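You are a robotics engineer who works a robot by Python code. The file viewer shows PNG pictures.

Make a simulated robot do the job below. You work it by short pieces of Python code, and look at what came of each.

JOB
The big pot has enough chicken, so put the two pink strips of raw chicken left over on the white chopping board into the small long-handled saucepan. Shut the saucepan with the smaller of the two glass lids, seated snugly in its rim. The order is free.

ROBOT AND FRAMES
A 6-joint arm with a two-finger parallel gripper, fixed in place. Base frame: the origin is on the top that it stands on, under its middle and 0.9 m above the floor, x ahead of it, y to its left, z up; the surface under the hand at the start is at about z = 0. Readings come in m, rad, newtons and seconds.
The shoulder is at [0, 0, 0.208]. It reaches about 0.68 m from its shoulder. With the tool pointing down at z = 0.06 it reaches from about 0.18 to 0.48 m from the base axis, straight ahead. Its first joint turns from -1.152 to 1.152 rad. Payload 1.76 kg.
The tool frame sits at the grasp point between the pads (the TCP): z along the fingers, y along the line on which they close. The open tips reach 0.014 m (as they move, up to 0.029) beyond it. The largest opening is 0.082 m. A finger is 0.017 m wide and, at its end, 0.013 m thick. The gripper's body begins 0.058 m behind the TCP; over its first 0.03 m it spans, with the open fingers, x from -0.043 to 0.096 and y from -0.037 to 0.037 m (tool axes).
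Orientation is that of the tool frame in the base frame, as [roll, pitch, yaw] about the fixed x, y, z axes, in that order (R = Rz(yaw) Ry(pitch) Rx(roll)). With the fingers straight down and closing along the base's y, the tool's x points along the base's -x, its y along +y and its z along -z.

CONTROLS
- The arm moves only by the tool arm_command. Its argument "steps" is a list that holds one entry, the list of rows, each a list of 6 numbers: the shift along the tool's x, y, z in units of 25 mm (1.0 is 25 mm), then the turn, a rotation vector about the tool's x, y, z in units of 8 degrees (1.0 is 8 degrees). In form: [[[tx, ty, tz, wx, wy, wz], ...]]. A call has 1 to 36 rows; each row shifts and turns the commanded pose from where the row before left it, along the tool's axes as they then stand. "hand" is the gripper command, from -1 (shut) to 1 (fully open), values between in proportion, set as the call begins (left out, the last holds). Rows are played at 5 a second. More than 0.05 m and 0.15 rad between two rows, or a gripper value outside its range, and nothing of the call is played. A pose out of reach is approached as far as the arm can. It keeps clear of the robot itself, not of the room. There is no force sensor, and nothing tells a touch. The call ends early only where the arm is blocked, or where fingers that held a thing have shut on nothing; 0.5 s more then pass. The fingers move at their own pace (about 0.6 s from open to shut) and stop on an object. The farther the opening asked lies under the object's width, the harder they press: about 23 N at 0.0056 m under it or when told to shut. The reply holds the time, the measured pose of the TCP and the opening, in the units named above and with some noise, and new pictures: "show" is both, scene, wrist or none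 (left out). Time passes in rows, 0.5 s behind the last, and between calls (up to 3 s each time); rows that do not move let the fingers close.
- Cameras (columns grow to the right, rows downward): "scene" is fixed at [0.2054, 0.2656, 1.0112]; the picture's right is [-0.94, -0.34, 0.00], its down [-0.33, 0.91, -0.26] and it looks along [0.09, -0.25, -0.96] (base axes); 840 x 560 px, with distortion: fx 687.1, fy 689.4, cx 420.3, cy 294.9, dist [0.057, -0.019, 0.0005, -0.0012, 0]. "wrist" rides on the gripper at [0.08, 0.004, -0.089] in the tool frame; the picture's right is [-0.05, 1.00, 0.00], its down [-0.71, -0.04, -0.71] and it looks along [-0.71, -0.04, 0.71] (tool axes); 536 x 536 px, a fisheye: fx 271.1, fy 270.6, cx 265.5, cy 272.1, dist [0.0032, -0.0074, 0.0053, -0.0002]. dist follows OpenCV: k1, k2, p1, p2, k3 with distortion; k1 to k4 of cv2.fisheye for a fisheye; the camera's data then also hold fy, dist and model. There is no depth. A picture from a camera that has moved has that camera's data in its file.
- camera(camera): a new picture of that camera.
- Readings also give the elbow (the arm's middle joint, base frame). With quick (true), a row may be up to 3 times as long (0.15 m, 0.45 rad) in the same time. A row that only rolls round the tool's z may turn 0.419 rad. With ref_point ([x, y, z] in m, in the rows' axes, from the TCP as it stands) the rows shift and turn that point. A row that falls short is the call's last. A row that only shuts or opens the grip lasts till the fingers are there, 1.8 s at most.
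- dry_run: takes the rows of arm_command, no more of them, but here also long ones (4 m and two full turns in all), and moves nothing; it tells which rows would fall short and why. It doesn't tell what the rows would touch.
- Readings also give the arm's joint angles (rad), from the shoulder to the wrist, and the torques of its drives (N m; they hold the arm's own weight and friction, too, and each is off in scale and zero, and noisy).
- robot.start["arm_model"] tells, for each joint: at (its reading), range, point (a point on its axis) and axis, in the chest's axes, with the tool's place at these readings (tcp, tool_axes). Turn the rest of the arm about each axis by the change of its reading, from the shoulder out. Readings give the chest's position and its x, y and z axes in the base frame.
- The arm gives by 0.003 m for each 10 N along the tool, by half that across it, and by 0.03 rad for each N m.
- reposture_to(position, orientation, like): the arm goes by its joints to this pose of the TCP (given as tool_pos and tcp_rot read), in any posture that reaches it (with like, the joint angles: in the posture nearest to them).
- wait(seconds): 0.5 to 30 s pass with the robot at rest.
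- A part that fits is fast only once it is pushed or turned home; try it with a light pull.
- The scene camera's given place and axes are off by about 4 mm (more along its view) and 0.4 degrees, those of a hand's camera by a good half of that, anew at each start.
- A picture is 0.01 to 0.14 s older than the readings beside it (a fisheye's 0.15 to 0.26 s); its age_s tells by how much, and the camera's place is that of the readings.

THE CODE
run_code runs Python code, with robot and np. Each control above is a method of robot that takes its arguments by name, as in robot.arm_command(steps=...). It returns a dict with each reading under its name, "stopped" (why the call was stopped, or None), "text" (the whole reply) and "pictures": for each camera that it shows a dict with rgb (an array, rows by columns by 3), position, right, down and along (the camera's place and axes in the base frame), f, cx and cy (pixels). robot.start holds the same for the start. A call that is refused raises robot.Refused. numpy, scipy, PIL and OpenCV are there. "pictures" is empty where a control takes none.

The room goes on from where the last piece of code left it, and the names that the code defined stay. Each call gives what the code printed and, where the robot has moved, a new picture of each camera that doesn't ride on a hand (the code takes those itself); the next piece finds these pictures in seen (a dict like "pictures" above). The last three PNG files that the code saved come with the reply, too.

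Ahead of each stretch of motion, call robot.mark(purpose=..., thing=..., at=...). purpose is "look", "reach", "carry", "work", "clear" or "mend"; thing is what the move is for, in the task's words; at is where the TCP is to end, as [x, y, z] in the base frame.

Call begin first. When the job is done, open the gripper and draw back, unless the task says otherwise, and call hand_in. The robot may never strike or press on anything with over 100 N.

Request:
begin()

```text
The code runs in /workdir/runs/start0.
t: 0.0
tool_pos: [0.2798, -0.0492, 0.2883]
tcp_rot: [-3.141, 0.001, 3.141]
grip_width: 0.0817
joint angles: [0.173, 0.056, 0.0, 1.429, -0.003, 1.656, -0.168]
joint torques: [-0.35, -3.93, 0.08, -6.71, 0.05, 0.07, 0.01]
elbow: [0.0391, -0.0069, 0.4355]
chest position: [0.0001, -0.0008, 0.2072]
chest axes: [[1.0, 0.0002, 0.0], [-0.0002, 1.0, 0.0], [0.0, 0.0, 1.0]]
at 0 s; pictures: scene
```

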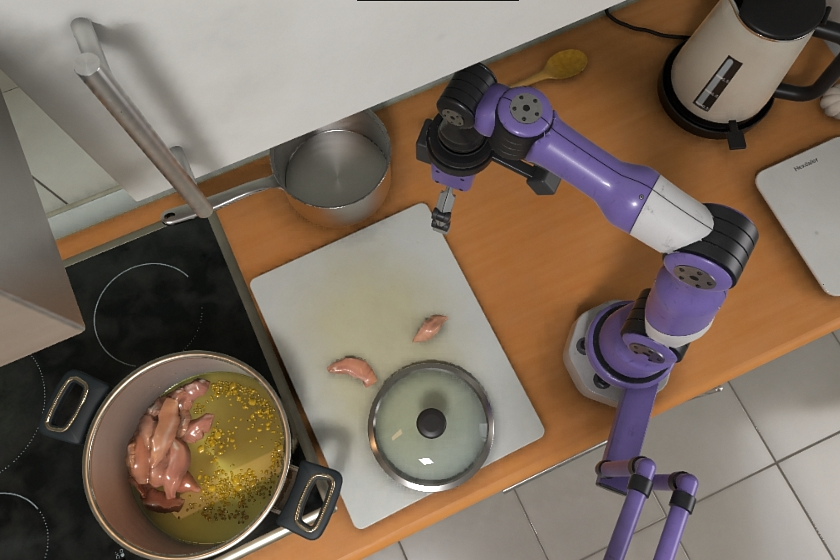

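```python
from PIL import Image
import cv2
s=robot.start
for k,v in s.items():
    if k!='pictures': print(k,':',v)
for k,v in s['pictures'].items():
    print(k,{a:b for a,b in v.items() if a!='rgb'})
r=robot.camera(camera='wrist')
print(r['text'])
w=r['pictures']['wrist']
print({a:b for a,b in w.items() if a!='rgb'})
Image.fromarray(w['rgb']).resize((1072,1072),Image.LANCZOS).save('w0.png')
sc=s['pictures']['scene']
Image.fromarray(sc['rgb']).resize((1680,1120),Image.LANCZOS).save('s0.png')
```

```text
stopped : None
text : t: 0.0
tool_pos: [0.2798, -0.0492, 0.2883]
tcp_rot: [-3.141, 0.001, 3.141]
grip_width: 0.0817
joint angles: [0.173, 0.056, 0.0, 1.429, -0.003, 1.656, -0.168]
joint torques: [-0.35, -3.93, 0.08, -6.71, 0.05, 0.07, 0.01]
elbow: [0.0391, -0.0069, 0.4355]
chest position: [0.0001, -0.0008, 0.2072]
chest axes: [[1.0, 0.0002, 0.0], [-0.0002, 1.0, 0.0], [0.0, 0.0, 1.0]]
t : 0.0
tool_pos : [0.2798, -0.0492, 0.2883]
tcp_rot : [-3.141, 0.001, 3.141]
grip_width : 0.0817
joint angles : [0.173, 0.056, 0.0, 1.429, -0.003, 1.656, -0.168]
joint torques : [-0.35, -3.93, 0.08, -6.71, 0.05, 0.07, 0.01]
elbow : [0.0391, -0.0069, 0.4355]
chest position : [0.0001, -0.0008, 0.2072]
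chest axes : [[1.0, 0.0002, 0.0], [-0.0002, 1.0, 0.0], [0.0, 0.0, 1.0]]
arm_model : {'at': [0.17209, 0.05515, 0.0, 1.42977, -0.00419, 1.65579, -0.16825], 'range': [[-1.11701, 1.11701], [-1.46608, 2.05949], [0.0, 0.0], [0.03491, 2.56563], [-1.46608, 1.46608], [-2.00713, 2.00713], [-3.00197, 3.00197]], 'point': [[0.0, 0.0, -0.108], [0.0, 0.0, 0.0], [0.0038, -0.0007, 0.069], [0.0369, -0.0064, 0.2287], [0.2291, -0.0398, 0.2704], [0.2798, -0.0484, 0.2748], [0.2799, -0.0485, 0.2138]], 'axis': [[0.0, 0.0, -1.0], [0.1713, 0.9852, 0.0], [0.0, 0.0, 0.0], [0.1713, 0.9852, 0.0], [0.0845, -0.0147, -0.9963], [0.1672, 0.9859, -0.0004], [0.0009, -0.0005, -1.0]], 'slides': [False, False, False, False, False, False, False], 'tcp': [0.28, -0.0485, 0.0804], 'tool_axes': [[-1.0, -0.0003, -0.0009], [-0.0003, 1.0, -0.0005], [0.0009, -0.0005, -1.0]]}
scene {'position': array([0.2054, 0.2656, 1.0112]), 'right': array([-0.9404, -0.34  ,  0.    ]), 'down': array([-0.328 ,  0.9072, -0.2635]), 'along': array([ 0.0896, -0.2478, -0.9646]), 'f': 687.1, 'cx': 420.3, 'cy': 294.9, 'fy': 689.4, 'dist': array([ 0.057 , -0.019 ,  0.0005, -0.0012,  0.    ]), 'model': 'radial', 'age_s': 0.043}
wrist {'position': array([ 0.1995, -0.0445,  0.3761]), 'right': array([ 5.290e-02,  9.986e-01, -3.000e-04]), 'down': array([ 0.7059, -0.0372,  0.7073]), 'along': array([ 0.7063, -0.0376, -0.7069]), 'f': 271.1, 'cx': 265.5, 'cy': 272.1, 'fy': 270.6, 'dist': array([ 0.0032, -0.0074,  0.0053, -0.0002]), 'model': 'fisheye', 'age_s': 0.222}
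taken
{'position': array([ 0.1995, -0.0445,  0.3761]), 'right': array([ 5.290e-02,  9.986e-01, -3.000e-04]), 'down': array([ 0.7059, -0.0372,  0.7073]), 'along': array([ 0.7063, -0.0376, -0.7069]), 'f': 271.1, 'cx': 265.5, 'cy': 272.1, 'fy': 270.6, 'dist': array([ 0.0032, -0.0074,  0.0053, -0.0002]), 'model': 'fisheye', 'age_s': 0.222}
at 0 s; pictures: w0.png, s0.png
```

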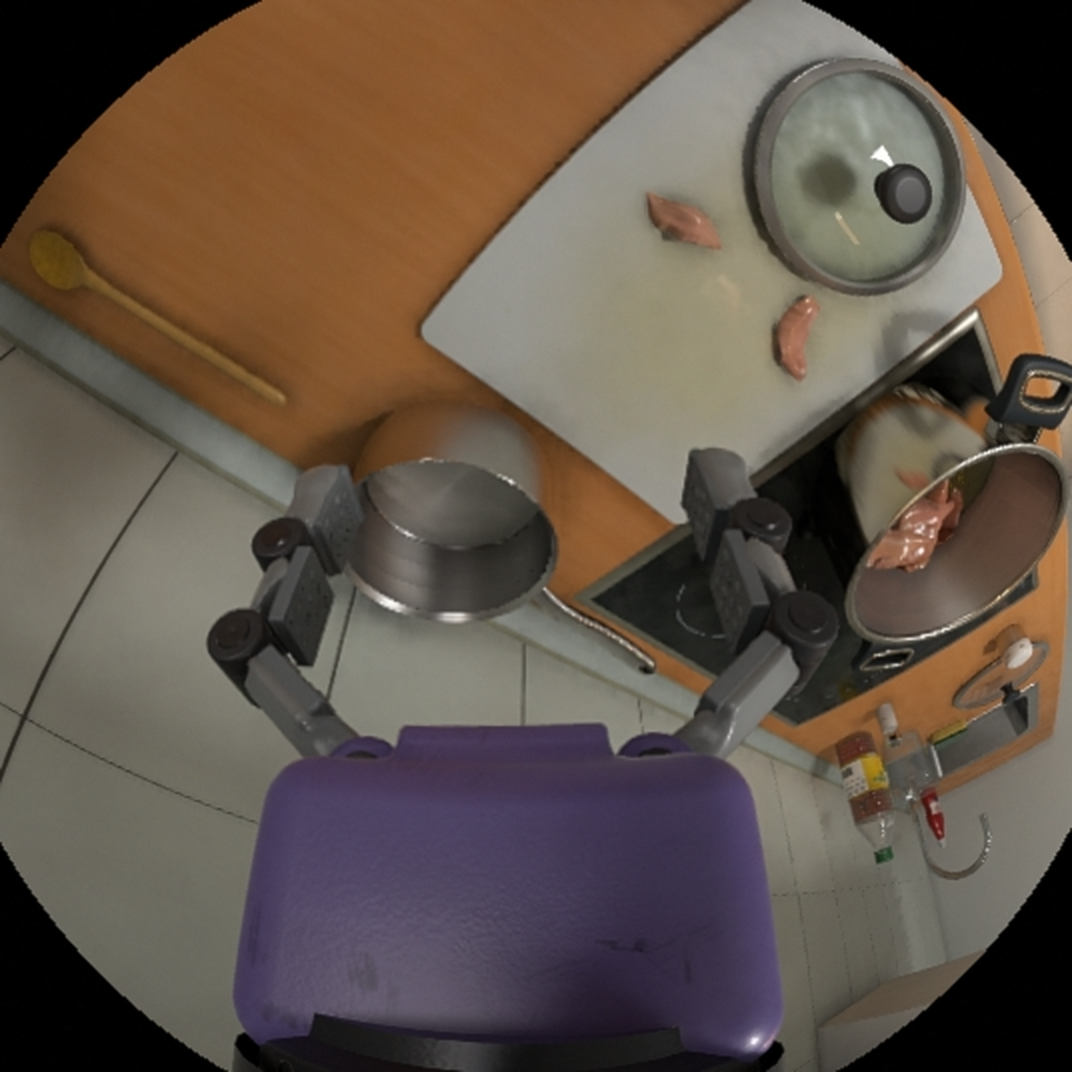

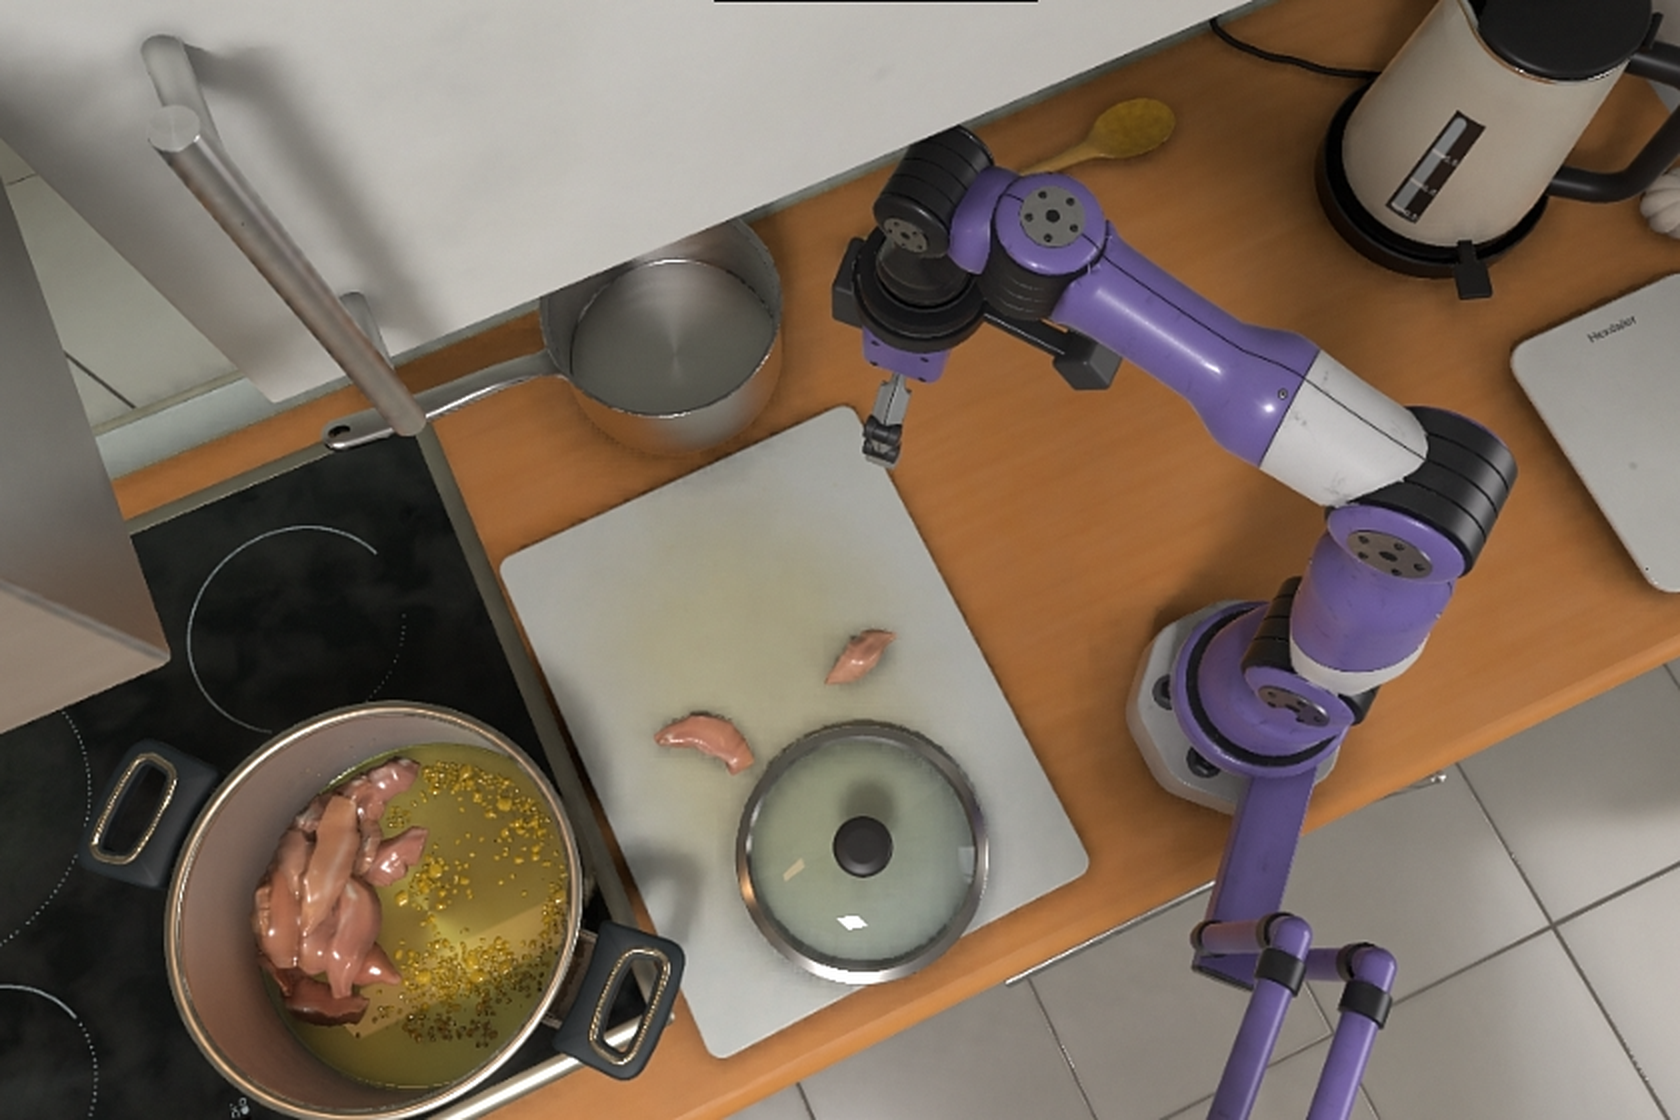

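```python
from scipy.spatial.transform import Rotation as Rot
from scipy.optimize import least_squares
def KD(c): return np.array([[c['f'],0,c['cx']],[0,c['fy'],c['cy']],[0,0,1.]]),np.array(c['dist'],float)
def Rc(c): return np.array([c['right'],c['down'],c['along']],float)
def ray(c,uv):
    K,D=KD(c); p=np.array(uv,float).reshape(-1,1,2)
    if c['model']=='fisheye':
        x=(p[:,0,0]-c['cx'])/c['f']; y=(p[:,0,1]-c['cy'])/c['fy']
        td=np.hypot(x,y); th=td.copy()
        for i in range(20):
            th=td/(1+D[0]*th**2+D[1]*th**4+D[2]*th**6+D[3]*th**8)
        d=np.stack([x/td*np.sin(th),y/td*np.sin(th),np.cos(th)],1)
    else:
        n=cv2.undistortPoints(p,K,D).reshape(-1,2); d=np.c_[n,np.ones(len(n))]
    d=d@Rc(c); d/=np.linalg.norm(d,axis=1)[:,None]
    return d if np.ndim(uv)>1 else d[0]
def proj(c,P):
    K,D=KD(c); Q=(np.array(P,float).reshape(-1,3)-c['position'])@Rc(c).T
    if c['model']=='fisheye':
        rr=np.hypot(Q[:,0],Q[:,1]); th=np.arctan2(rr,Q[:,2]); td=th*(1+D[0]*th**2+D[1]*th**4+D[2]*th**6+D[3]*th**8)
        uv=np.stack([c['cx']+c['f']*td*Q[:,0]/rr,c['cy']+c['fy']*td*Q[:,1]/rr],1)
    else:
        uv=cv2.projectPoints(Q.reshape(-1,1,3),np.zeros(3),np.zeros(3),K,D)[0].reshape(-1,2)
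    return uv if np.ndim(P)>1 else uv[0]
def onz(c,uv,z):
    d=ray(c,uv); t=(z-c['position'][2])/d[...,2]
    return c['position']+d*np.asarray(t)[...,None]
def tri(obs):
    A=np.zeros((3,3));b=np.zeros(3)
    for c,uv in obs:
        d=ray(c,uv);M=np.eye(3)-np.outer(d,d);A+=M;b+=M@c['position']
    P=np.linalg.solve(A,b)
    return P,[np.round(proj(c,P)-uv,1) for c,uv in obs]
def crop(c,x0,y0,x1,y1,k,name,grid=10,pts=None):
    im=cv2.resize(np.ascontiguousarray(c['rgb'][y0:y1,x0:x1]),None,fx=k,fy=k,interpolation=cv2.INTER_CUBIC)
    if grid:
        for x in range((x0//grid+1)*grid,x1,grid):
            X=int((x-x0+.5)*k); cv2.line(im,(X,0),(X,8),(0,255,255),1)
            if x%(2*grid)==0: cv2.putText(im,str(x),(X-14,22),0,.45,(0,255,255),1)
        for y in range((y0//grid+1)*grid,y1,grid):
            Y=int((y-y0+.5)*k); cv2.line(im,(0,Y),(8,Y),(0,255,255),1)
            if y%(2*grid)==0: cv2.putText(im,str(y),(10,Y+5),0,.45,(0,255,255),1)
    if pts is not None:
        for u,v in pts: cv2.circle(im,(int((u-x0+.5)*k),int((v-y0+.5)*k)),2,(255,0,0),-1)
    Image.fromarray(im).save(name)
np.set_printoptions(precision=4,suppress=True)
w0=w; sc0=sc
crop(sc,150,90,410,250,5,'a.png')
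crop(sc,310,295,510,505,5,'b.png')
crop(w0,300,10,510,210,5,'c.png')
```

```text
at 0 s; pictures: a.png, b.png, c.png
```

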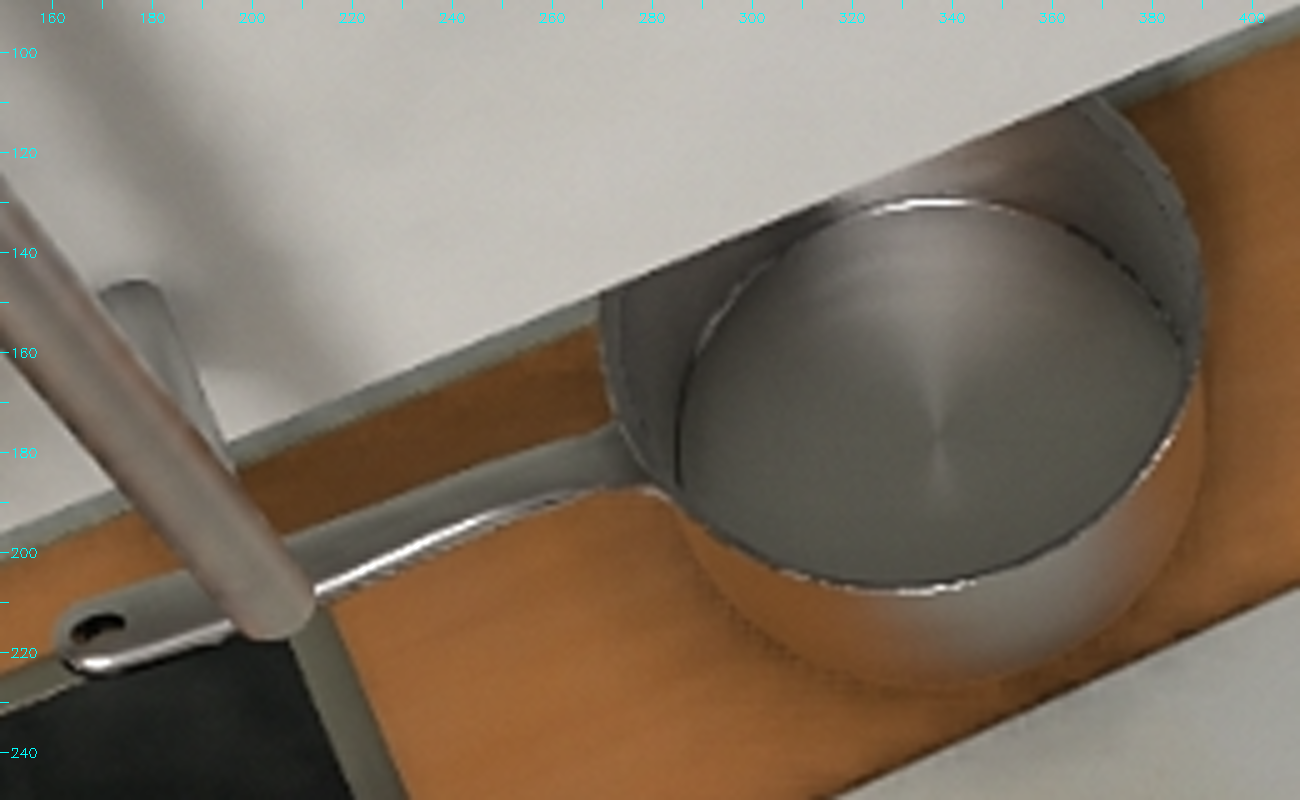

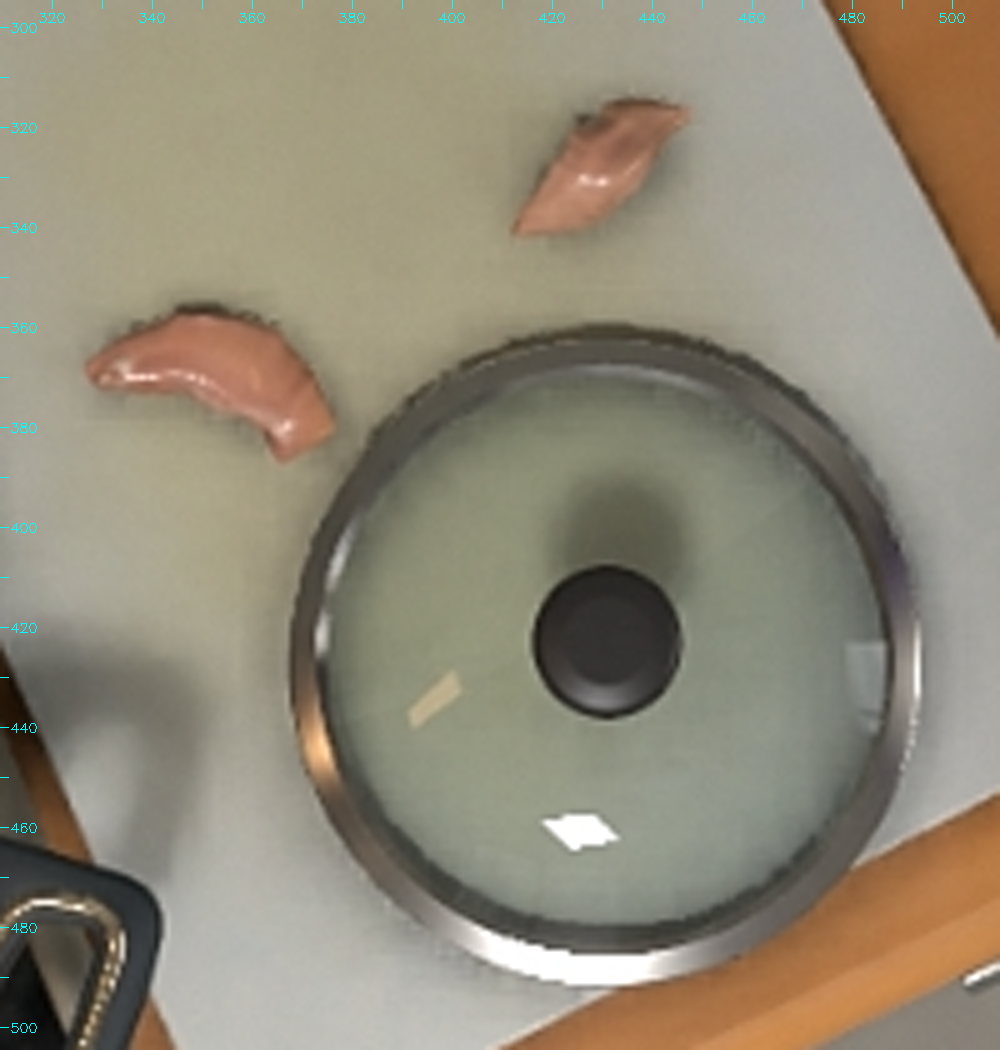

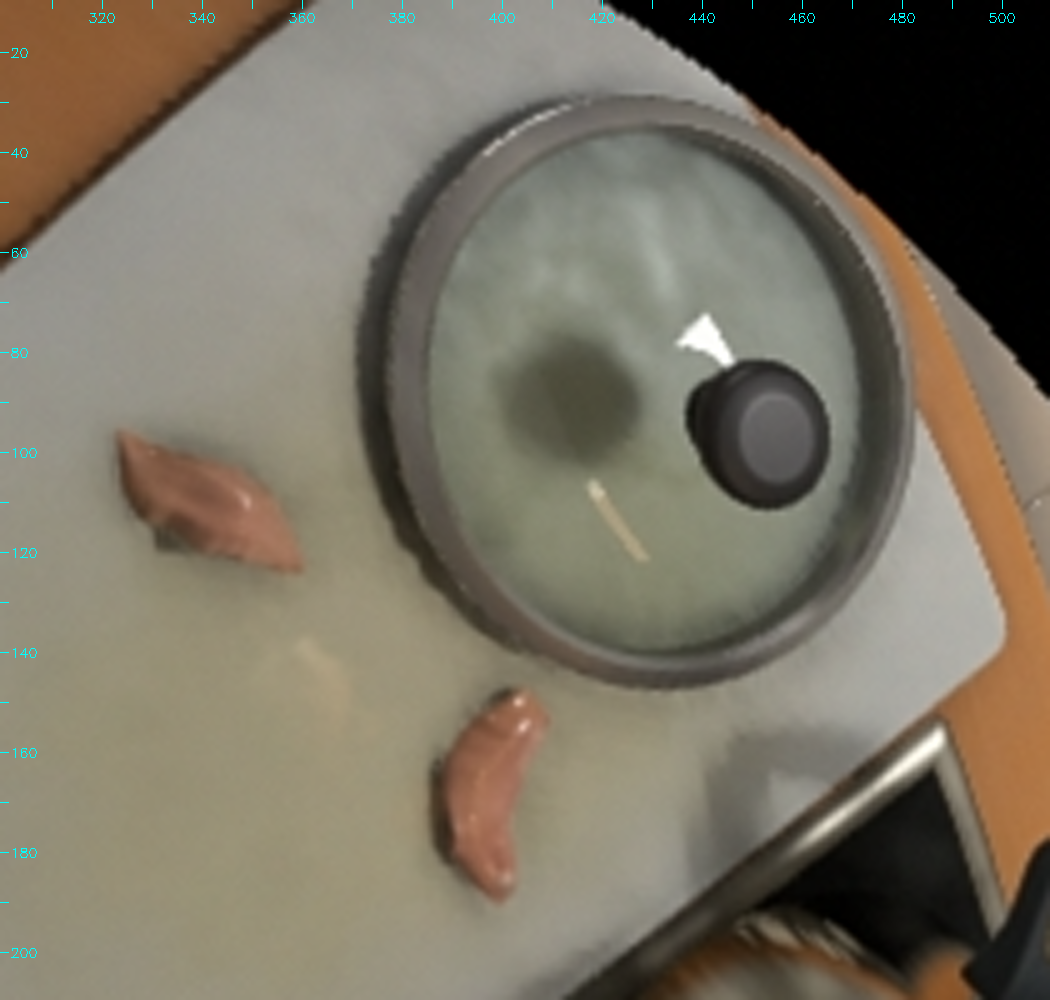

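```python
pairs={'A tip1':((447.5,317),(323.3,95.7)),'A tip2':((412.3,341.3),(360,123.5)),
'B tip':((327,369),(399.5,189.5)),'knob top':((431,422.3),(454.3,97)),
'board c1':((426,203),(210,165.5)),'board c3':((359,528),(500.5,138)),'pan handle hole':((169,215),(323,333))}
for k,(a,b) in pairs.items(): print(k,tri([(sc,a),(w0,b)]))
crop(w0,150,185,340,345,6,'a.png')
crop(w0,400,270,536,460,6,'b.png')
crop(w0,380,420,500,536,6,'c.png')
```

```text
A tip1 (array([0.2488, 0.0268, 0.0109]), [array([-0.2, -0.1]), array([ 0.1, -0.3])])
A tip2 (array([0.2856, 0.0793, 0.0107]), [array([-0.2, -0.1]), array([ 0.1, -0.2])])
B tip (array([0.3887, 0.1603, 0.0106]), [array([-0., -0.]), array([ 0., -0.])])
knob top (array([0.2192, 0.1855, 0.0652]), [array([-0.2, -0.1]), array([ 0. , -0.2])])
board c1 (array([ 0.3387, -0.129 ,  0.0237]), [array([0., 0.]), array([-0.,  0.])])
board c3 (array([0.2668, 0.3481, 0.0081]), [array([-1.1, -0.6]), array([ 0.3, -0.9])])
pan handle hole (array([0.6638, 0.0435, 0.0926]), [array([0.4, 2.2]), array([-1.3,  0.9])])
at 0 s; pictures: a.png, b.png, c.png
```

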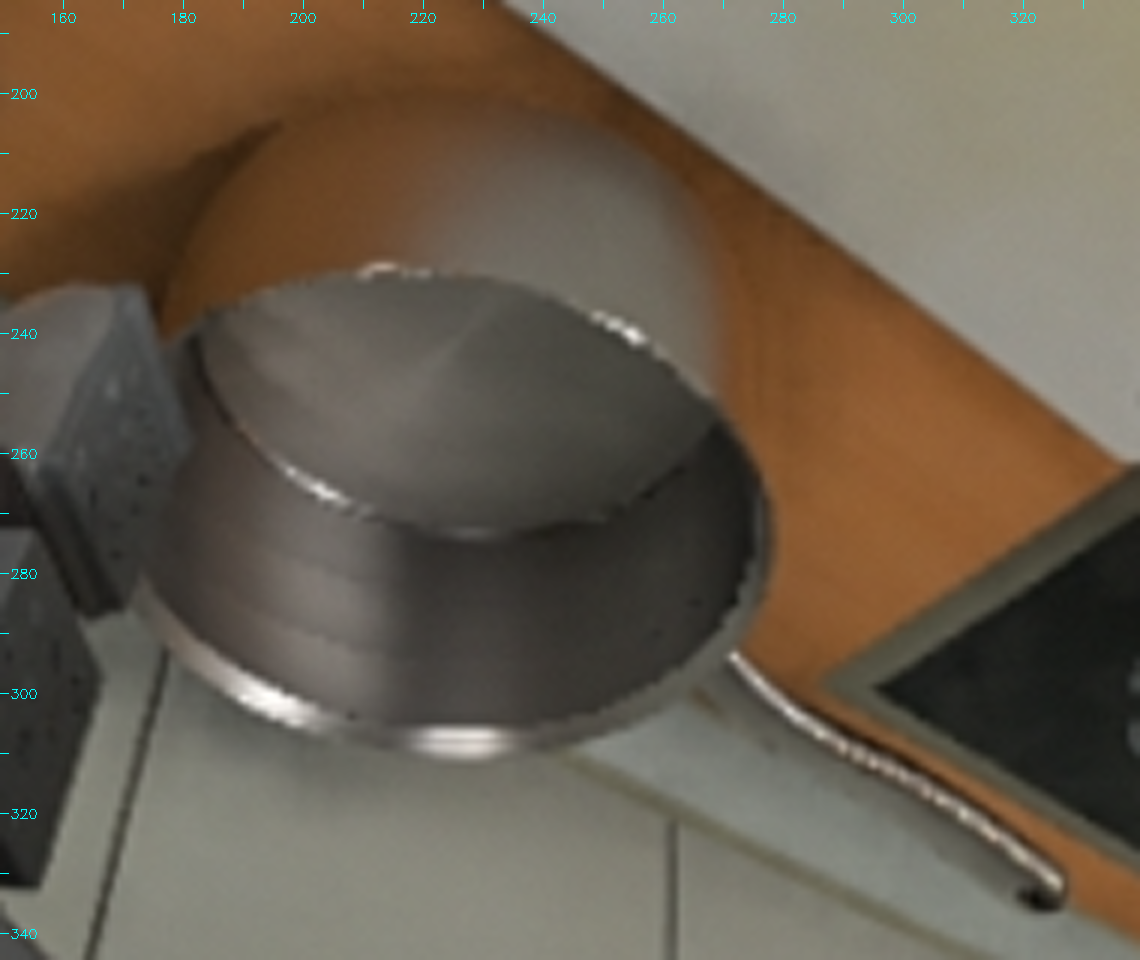

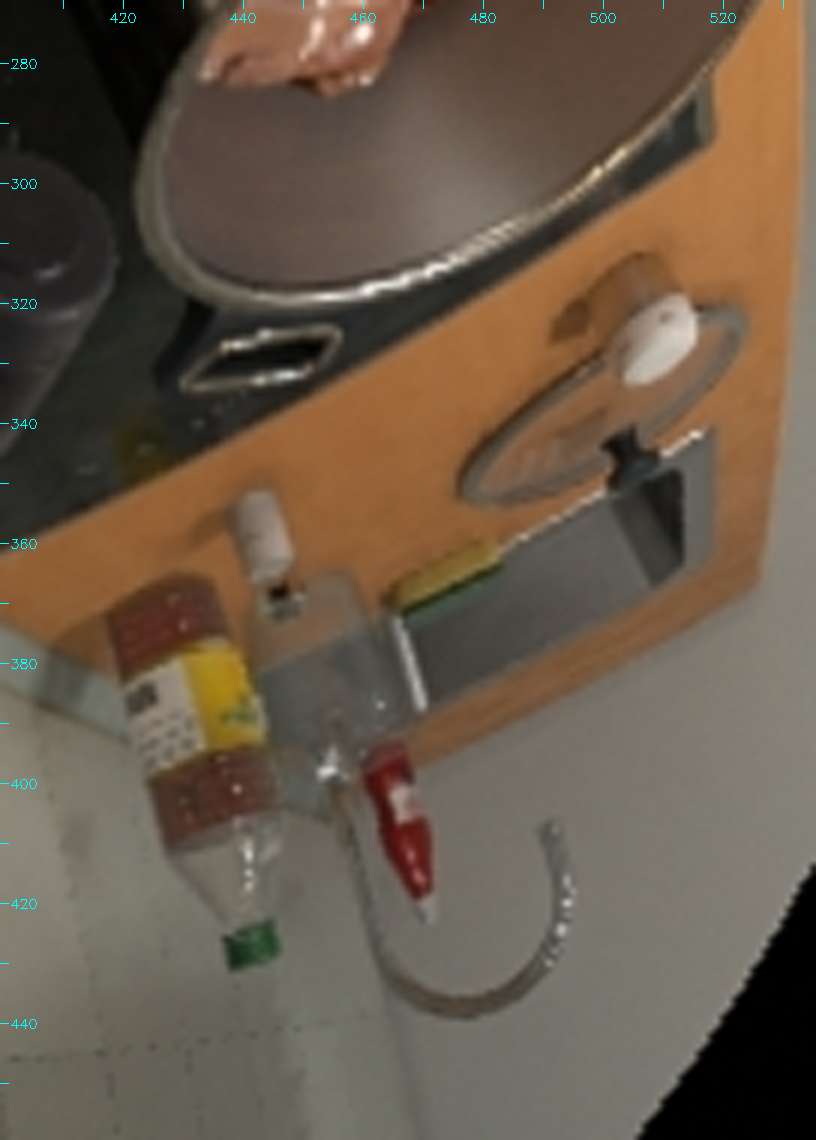

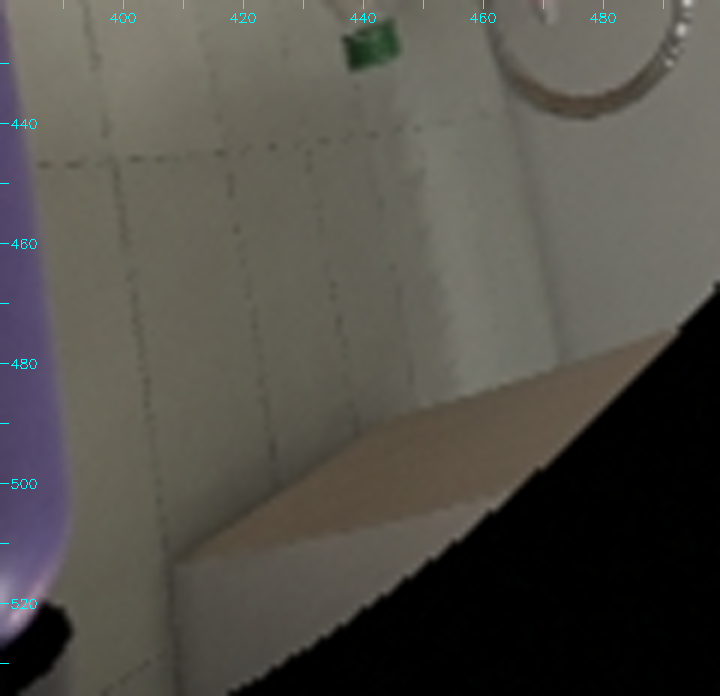

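```python
def px(x0,y0,k,L): return np.array([(x0+x/k-.5,y0+y/k-.5) for x,y in L])
def fitcirc(obs,x0,fixz=None):
    def res(p):
        z=p[2] if fixz is None else fixz
        o=[]
        for c,uv in obs:
            P=onz(c,uv,z); o+=list(np.hypot(P[:,0]-p[0],P[:,1]-p[1])-p[3])
        return np.array(o)
    s=least_squares(res,x0); return s.x,np.std(s.fun)
pan_s=px(150,90,5,[(599,310),(603,370),(620,430),(690,520),(780,572),(900,596),(1000,582),(1100,525),(1170,445),(1203,340),(1200,250),(1170,170),(1110,103)])
pan_w=px(150,185,6,[(200,318),(280,283),(380,263),(500,277),(620,315),(710,393),(762,470),(775,540),(755,620),(680,700),(560,750),(460,760),(340,742),(230,700),(150,630)])
print('pan',fitcirc([(sc,pan_s),(w0,pan_w)],[.47,-.13,.08,.085]))
lid_s=px(310,295,5,[(291,660),(310,550),(370,447),(480,362),(610,335),(740,362),(850,450),(905,550),(924,660),(900,785),(830,890),(720,965),(600,986),(480,958),(380,888),(312,778)])
lid_w=px(300,10,5,[(388,370),(405,260),(470,160),(560,103),(640,95),(740,120),(830,190),(890,290),(914,400),(895,530),(830,625),(750,675),(670,689),(560,665),(470,595),(410,490)])
print('lid',fitcirc([(sc,lid_s),(w0,lid_w)],[.22,.19,.02,.09]))
far=px(400,270,6,[(457,490),(480,440),(540,385),(600,347),(720,305),(747,325),(725,380),(670,435),(570,492),(500,507)])
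print('far lid',fitcirc([(w0,far)],[.7,.8,.01,.12],fixz=.01))
pot_s=px(0,0,2,[(166,930),(200,810),(290,728),(390,702),(500,740),(565,820),(583,900),(560,1000),(480,1090),(230,1075)])
pot_w=px(0,0,2,[(846,605),(870,545),(930,482),(1000,447),(1040,446),(1068,480),(1050,545),(990,605),(900,642),(860,632)])
print('pot',fitcirc([(sc,pot_s),(w0,pot_w)],[.47,.33,.15,.13]))
print('pan bottom centre',tri([(sc,(337.3,177.5)),(w0,(221,246.5))]))
# wall base line & counter
print('back edge',onz(sc,np.array([(60,240),(200,183),(400,101),(600,10)]),0))
print('back edge w',onz(w0,np.array([(0,139),(150,235),(400,376)]),0))
print('front edge',onz(sc,np.array([(400,541),(600,446),(830,336)]),0))
for z in (.45,.5,.55,.6):
    print('cab',z,onz(sc,np.array([(137,200),(270,148),(400,94),(620,2)]),z).round(3).tolist())
for z in (.45,.5,.55,.6,.65):
    print('hood',z,onz(sc,(84,331),z), 'handle',onz(sc,(204,212),z))
print('board',onz(sc,np.array([(426,203),(250,281),(359,528),(544,433)]),.008))
print('board w',onz(w0,np.array([(210,165.5),(500.5,138)]),.008))
```

```text
pan (array([ 0.4879, -0.1289,  0.0924,  0.0887]), np.float64(0.0008586267595164391))
lid (array([0.2191, 0.1849, 0.0189, 0.0898]), np.float64(0.0009520280905456064))
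far lid (array([ 1.0005,  0.8747, -0.0492,  0.1337]), np.float64(0.009479420332195093))
pot (array([0.4939, 0.3283, 0.1173, 0.1277]), np.float64(0.002211226825929714))
pan bottom centre (array([ 0.4865, -0.1304,  0.0189]), [array([ 0.3, -4.1]), array([ 3.3, -1.8])])
back edge [[ 0.849   0.1118  0.    ]
 [ 0.6896 -0.0479  0.    ]
 [ 0.4427 -0.2929  0.    ]
 [ 0.182  -0.5683  0.    ]]
back edge w [[ 0.2    -0.5378  0.    ]
 [ 0.4678 -0.271   0.    ]
 [ 1.2031  0.4509  0.    ]]
front edge [[ 0.2062  0.3455  0.    ]
 [-0.0187  0.1284  0.    ]
 [-0.2917 -0.1413  0.    ]]
cab 0.45 [[0.518, 0.125, 0.45], [0.43, 0.039, 0.45], [0.34, -0.051, 0.45], [0.177, -0.212, 0.45]]
cab 0.5 [[0.49, 0.137, 0.5], [0.41, 0.06, 0.5], [0.328, -0.023, 0.5], [0.18, -0.169, 0.5]]
cab 0.55 [[0.463, 0.15, 0.55], [0.39, 0.08, 0.55], [0.316, 0.005, 0.55], [0.182, -0.127, 0.55]]
cab 0.6 [[0.435, 0.163, 0.6], [0.37, 0.1, 0.6], [0.304, 0.034, 0.6], [0.185, -0.084, 0.6]]
hood 0.45 [0.5075 0.2444 0.45  ] handle [0.4596 0.1153 0.45  ]
hood 0.5 [0.4806 0.2463 0.5   ] handle [0.437  0.1287 0.5   ]
hood 0.55 [0.4537 0.2482 0.55  ] handle [0.4143 0.1421 0.55  ]
hood 0.6 [0.4267 0.2501 0.6   ] handle [0.3917 0.1555 0.6   ]
hood 0.65 [0.3998 0.252  0.65  ] handle [0.369  0.1689 0.65  ]
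board [[ 0.3408 -0.1353  0.008 ]
 [ 0.5487  0.0751  0.008 ]
 [ 0.2651  0.3483  0.008 ]
 [ 0.0628  0.1396  0.008 ]]
board w [[ 0.3448 -0.1327  0.008 ]
 [ 0.2685  0.348   0.008 ]]
at 0 s; pictures: none, as the robot has not moved
```

```python
def pinkmask(c):
    a=cv2.GaussianBlur(c['rgb'],(3,3),0).astype(float); R,G,B=a[...,0],a[...,1],a[...,2]
    return ((R>1.17*G)&(B>0.72*G)&(R>70)).astype(np.uint8)
def blob(c,P,z):
    m=pinkmask(c); m=cv2.morphologyEx(m,cv2.MORPH_CLOSE,np.ones((5,5),np.uint8))
    cs,_=cv2.findContours(m,cv2.RETR_EXTERNAL,cv2.CHAIN_APPROX_NONE)
    uv=proj(c,P); k=max(cs,key=lambda q:cv2.pointPolygonTest(q,(float(uv[0]),float(uv[1])),True))
    k=k.reshape(-1,2).astype(float); W=onz(c,k,z)
    M=cv2.moments((W[:,:2]*1000).astype(np.float32)); cen=np.array([M['m10'],M['m01']])/M['m00']/1000
    ang=.5*np.arctan2(2*M['mu11'],M['mu20']-M['mu02'])
    return cen,np.degrees(ang),W,k
def ortho(c,cx,cy,z,half=.06,n=600):
    g=np.linspace(half,-half,n); X,Y=np.meshgrid(cx+g,cy+g,indexing='ij')
    uv=proj(c,np.c_[X.ravel(),Y.ravel(),np.full(X.size,z)]).reshape(n,n,2).astype(np.float32)
    im=cv2.remap(c['rgb'],uv[...,0],uv[...,1],cv2.INTER_CUBIC)
    st=.01 if half<.08 else .02
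    for v in np.arange(np.ceil((cx-half)/st)*st,cx+half,st):
        i=int((cx+half-v)/(2*half)*(n-1)); cv2.putText(im,'%.2f'%v,(0,i+4),0,.35,(0,255,255),1)
        for u in np.arange(np.ceil((cy-half)/st)*st,cy+half,st):
            j=int((cy+half-u)/(2*half)*(n-1)); cv2.circle(im,(j,i),1,(0,255,255),-1)
    for u in np.arange(np.ceil((cy-half)/st)*st,cy+half,st):
        j=int((cy+half-u)/(2*half)*(n-1)); cv2.putText(im,'%.2f'%u,(j-14,10),0,.35,(0,255,255),1)
    return im
for nm,P in (('A',(.269,.051,.015)),('B',(.355,.143,.015))):
    for c in (sc,w0): print(nm,blob(c,P,.014)[:2])
Image.fromarray(np.vstack([np.hstack([ortho(c,*P) for c in (sc,w0)]) for P in ((.269,.051,.014),(.355,.143,.014))])).save('a.png')

R0=np.diag([-1.,1,-1])
def ori(yaw,tilt=0,az=0):
    # yaw about vertical (deg), then fingers leaned outward by tilt toward azimuth az
    a=np.radians(az); ax=np.array([np.sin(a),-np.cos(a),0])
    return Rot.from_rotvec(ax*np.radians(tilt)).as_matrix()@Rot.from_euler('z',yaw,degrees=True).as_matrix()@R0
print(ori(0,20,0)[:,2])
def pose(r): return np.array(r['tool_pos']),Rot.from_euler('xyz',r['tcp_rot']).as_matrix()
from scipy.spatial.transform import Slerp
from scipy.ndimage import gaussian_filter1d
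def plan(start,wps,v=.035,wmax=.13,blend=.02,acc=.014):
    Ps=[start[0]]+[np.array(p,float) for p,_ in wps]; Rs=Rot.from_matrix([start[1]]+[r for _,r in wps])
    L=[0]
    for i in range(len(wps)):
        L.append(L[-1]+max(np.linalg.norm(Ps[i+1]-Ps[i]),(Rs[i].inv()*Rs[i+1]).magnitude()*v/wmax,1e-5))
    N=801; s=np.linspace(0,L[-1],N); s[-1]=L[-1]
    P=np.stack([np.interp(s,L,[p[k] for p in Ps]) for k in range(3)],1)
    V=(Rs[0].inv()*Slerp(L,Rs)(s)).as_rotvec(); X=np.c_[P,V]
    if blend and len(wps)>1:
        E=np.vstack([2*X[0]-X[:0:-1],X,2*X[-1]-X[-2::-1]])
        X=gaussian_filter1d(E,blend/(s[1]-s[0]),axis=0,mode='nearest',truncate=3)[N-1:2*N-1]
    sm=(s[1:]+s[:-1])/2; vel=np.minimum(v,np.sqrt(2*acc*np.minimum(sm,L[-1]-sm)))
    T=np.r_[0,np.cumsum(np.diff(s)/vel)]; n=max(1,int(np.ceil(T[-1])))
    tt=np.linspace(0,T[-1],n+1)[1:]
    Y=np.stack([np.interp(tt,T,X[:,k]) for k in range(6)],1)
    return [(y[:3],(Rs[0]*Rot.from_rotvec(y[3:])).as_matrix()) for y in Y]
def torows(start,path):
    p,R=start; rows=[]
    for q,Q in path:
        rows.append([float(x) for x in np.r_[R.T@(q-p)/.025,np.degrees(Rot.from_matrix(R.T@Q).as_rotvec())/8]]); p,R=q,Q
    return rows
cmd=(np.array([.28,-.049,.288]),R0.copy())
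def hand(wd): return float(np.clip(wd/.082*2-1,-1,1))
def go(wps,wd=None,show='both',pre=0,**k):
    global cmd,last
    path=plan(cmd,wps,**k); rows=[[0.]*6]*pre+torows(cmd,path)
    kw=dict(steps=[rows])
    if show: kw['show']=show
    if wd is not None: kw['hand']=hand(wd)
    last=robot.arm_command(**kw); cmd=path[-1]
    p,R=pose(last); print(len(rows),'rows;',last['text']); print('err',p-cmd[0],Rot.from_matrix(R@cmd[1].T).as_rotvec())
    return last
def dry(wps,start=None):
    st=[] if start is None else [start]
    print(robot.dry_run(steps=[torows(cmd,[(np.array(p,float),R) for p,R in st+wps])])['text'])
dry([((.269,.051,.11),ori(68)),((.269,.051,.04),ori(68)),((.29,.03,.15),ori(68)),((.47,-.135,.15),ori(68,12,-16)),((.475,-.135,.05),ori(68,12,-16)),((.47,-.135,.15),ori(68,12,-16)),((.355,.143,.12),ori(0)),((.355,.143,.04),ori(0)),((.219,.185,.13),ori(40,20,40)),((.219,.185,.06),ori(40,20,40)),((.219,.185,.18),ori(40,20,40)),((.488,-.129,.18),ori(-15,20,-15)),((.488,-.129,.13),ori(-15,20,-15))])
```

```text
A (array([0.268 , 0.0524]), np.float64(62.67833224641214))
A (array([0.2687, 0.0511]), np.float64(62.6400731061798))
B (array([0.3505, 0.1477]), np.float64(1.5212237395118915))
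B (array([0.3501, 0.1463]), np.float64(2.2680249317498555))
[ 0.342   0.     -0.9397]
every row is in reach
at 0 s; pictures: scene, a.png
```

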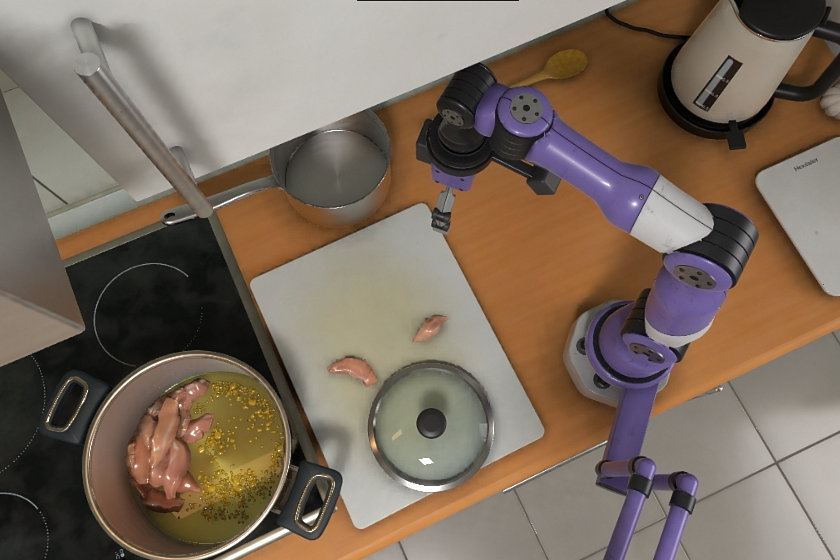

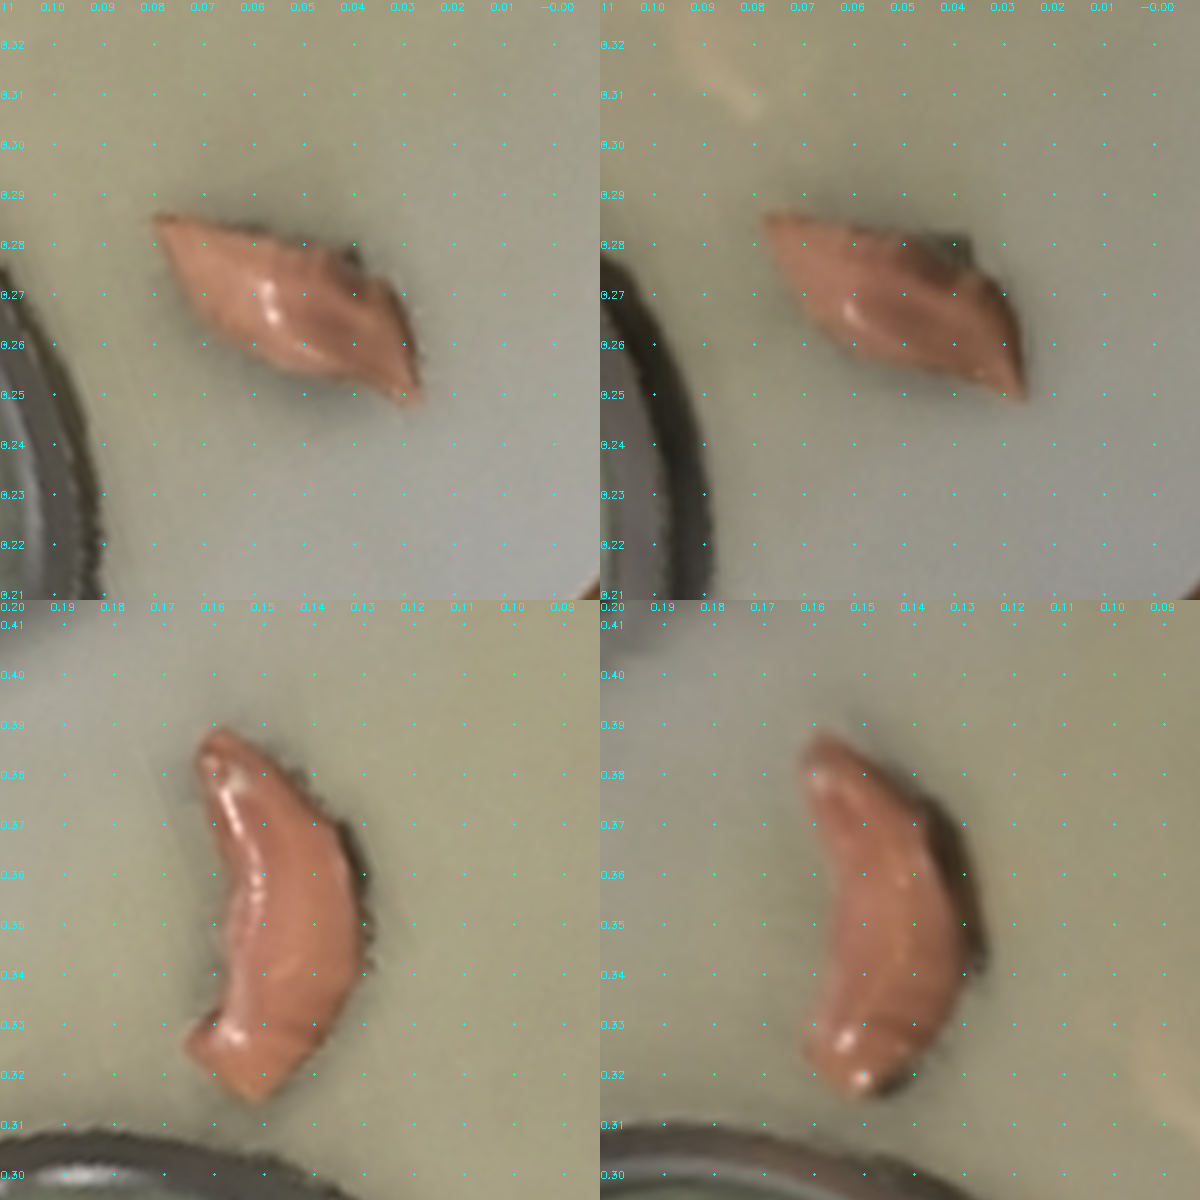

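```python
robot.mark(purpose='reach',thing='first pink strip of raw chicken',at=[.268,.052,.038])
r=go([((.268,.052,.14),ori(73)),((.268,.052,.085),ori(73))],wd=.055,show=None)
w1=robot.camera(camera='wrist')['pictures']['wrist']; p1=pose(r)
crop(w1,0,0,536,536,2,'a.png',20)
Image.fromarray(np.hstack([ortho(c,.269,.051,.012) for c in (sc,w1)])).save('b.png')
```

```text
14 rows; t: 3.3
tool_pos: [0.2684, 0.0521, 0.0859]
tcp_rot: [-3.14, 0.002, -1.868]
grip_width: 0.0547
joint angles: [-0.19, 0.204, 0.0, 2.101, -0.002, 0.834, -1.082]
joint torques: [-0.33, -4.33, 0.13, -5.23, 0.09, 0.14, 0.06]
elbow: [0.07, 0.0142, 0.4286]
joints allow a turn about the tool's z of: [4.014, -1.92]
chest position: [0.0001, -0.0008, 0.2072]
chest axes: [[1.0, 0.0, 0.0], [0.0, 1.0, 0.0], [0.0, 0.0, 1.0]]
err [0.0004 0.0001 0.0009] [ 0.0014 -0.0021 -0.0005]
at 3 s; pictures: scene, a.png, b.png
```

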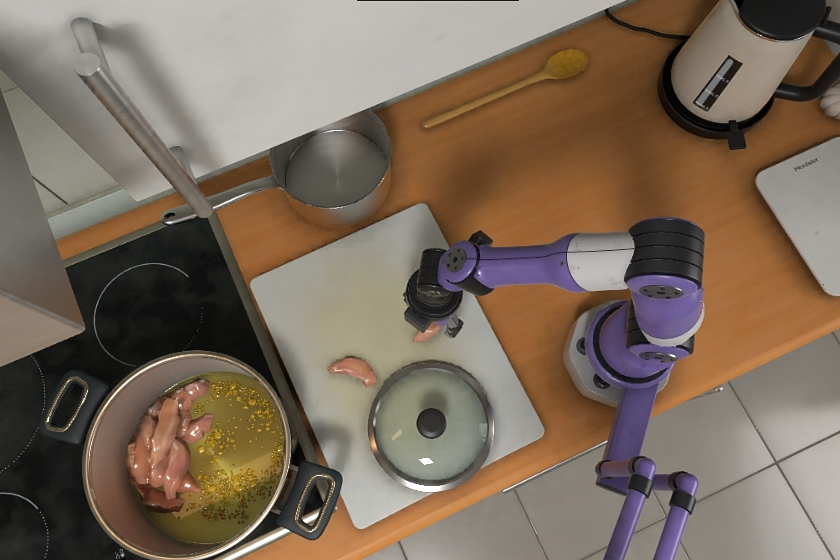

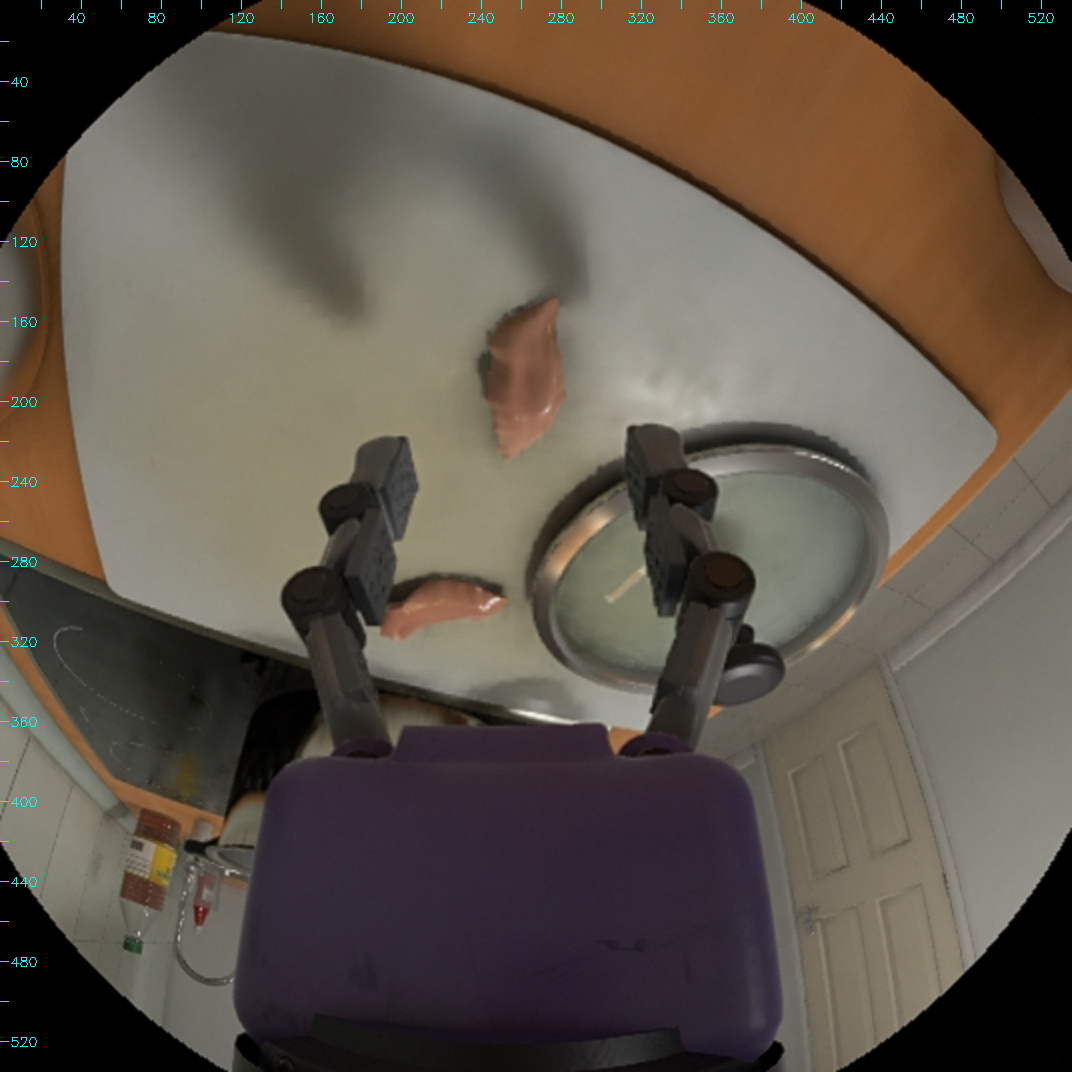

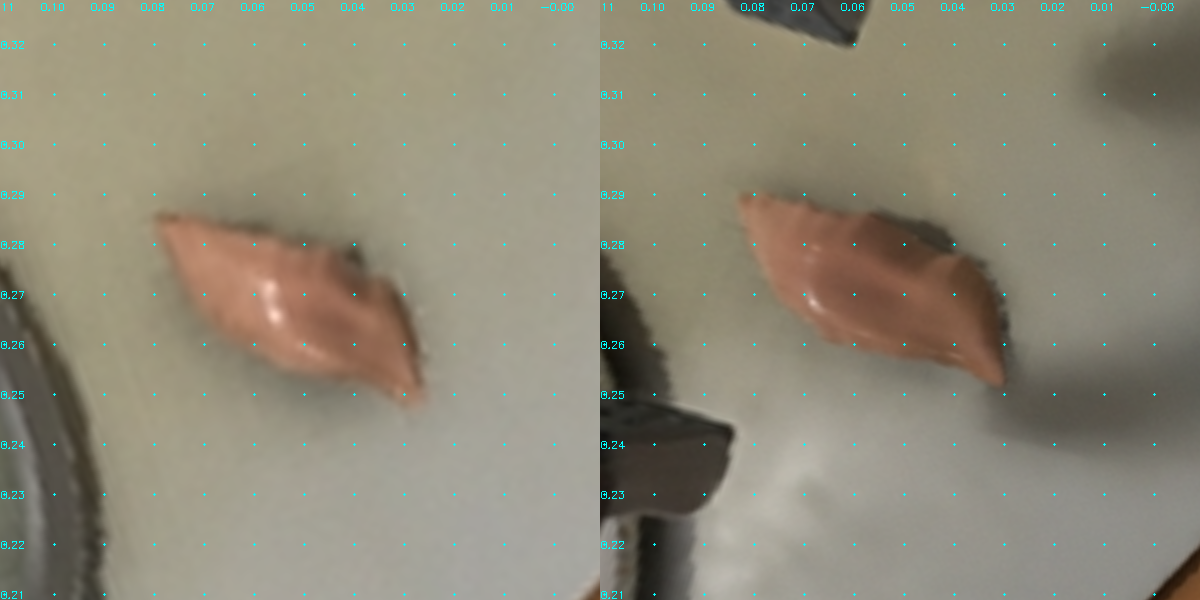

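```python
def avgpic(cam,n=3):
    L=[robot.camera(camera=cam)['pictures'][cam] for i in range(n)]
    c=dict(L[-1]); c['rgb']=np.mean([l['rgb'] for l in L],0).round().astype(np.uint8)
    for k in ('position','right','down','along'): c[k]=np.mean([l[k] for l in L],0)
    print([l['position'] for l in L])
    return c
w1b=w1; w1=avgpic('wrist',2); print(w1b['position'])
sc1=seen['scene']
crop(w1,150,130,370,330,5,'a.png')
crop(w1,250,190,510,380,5,'b.png')
crop(w0,90,200,440,400,4,'c.png')
```

```text
[array([ 0.2401, -0.0245,  0.1746]), array([ 0.2401, -0.0245,  0.1746])]
[ 0.2401 -0.0245  0.1746]
at 3 s; pictures: a.png, b.png, c.png
```

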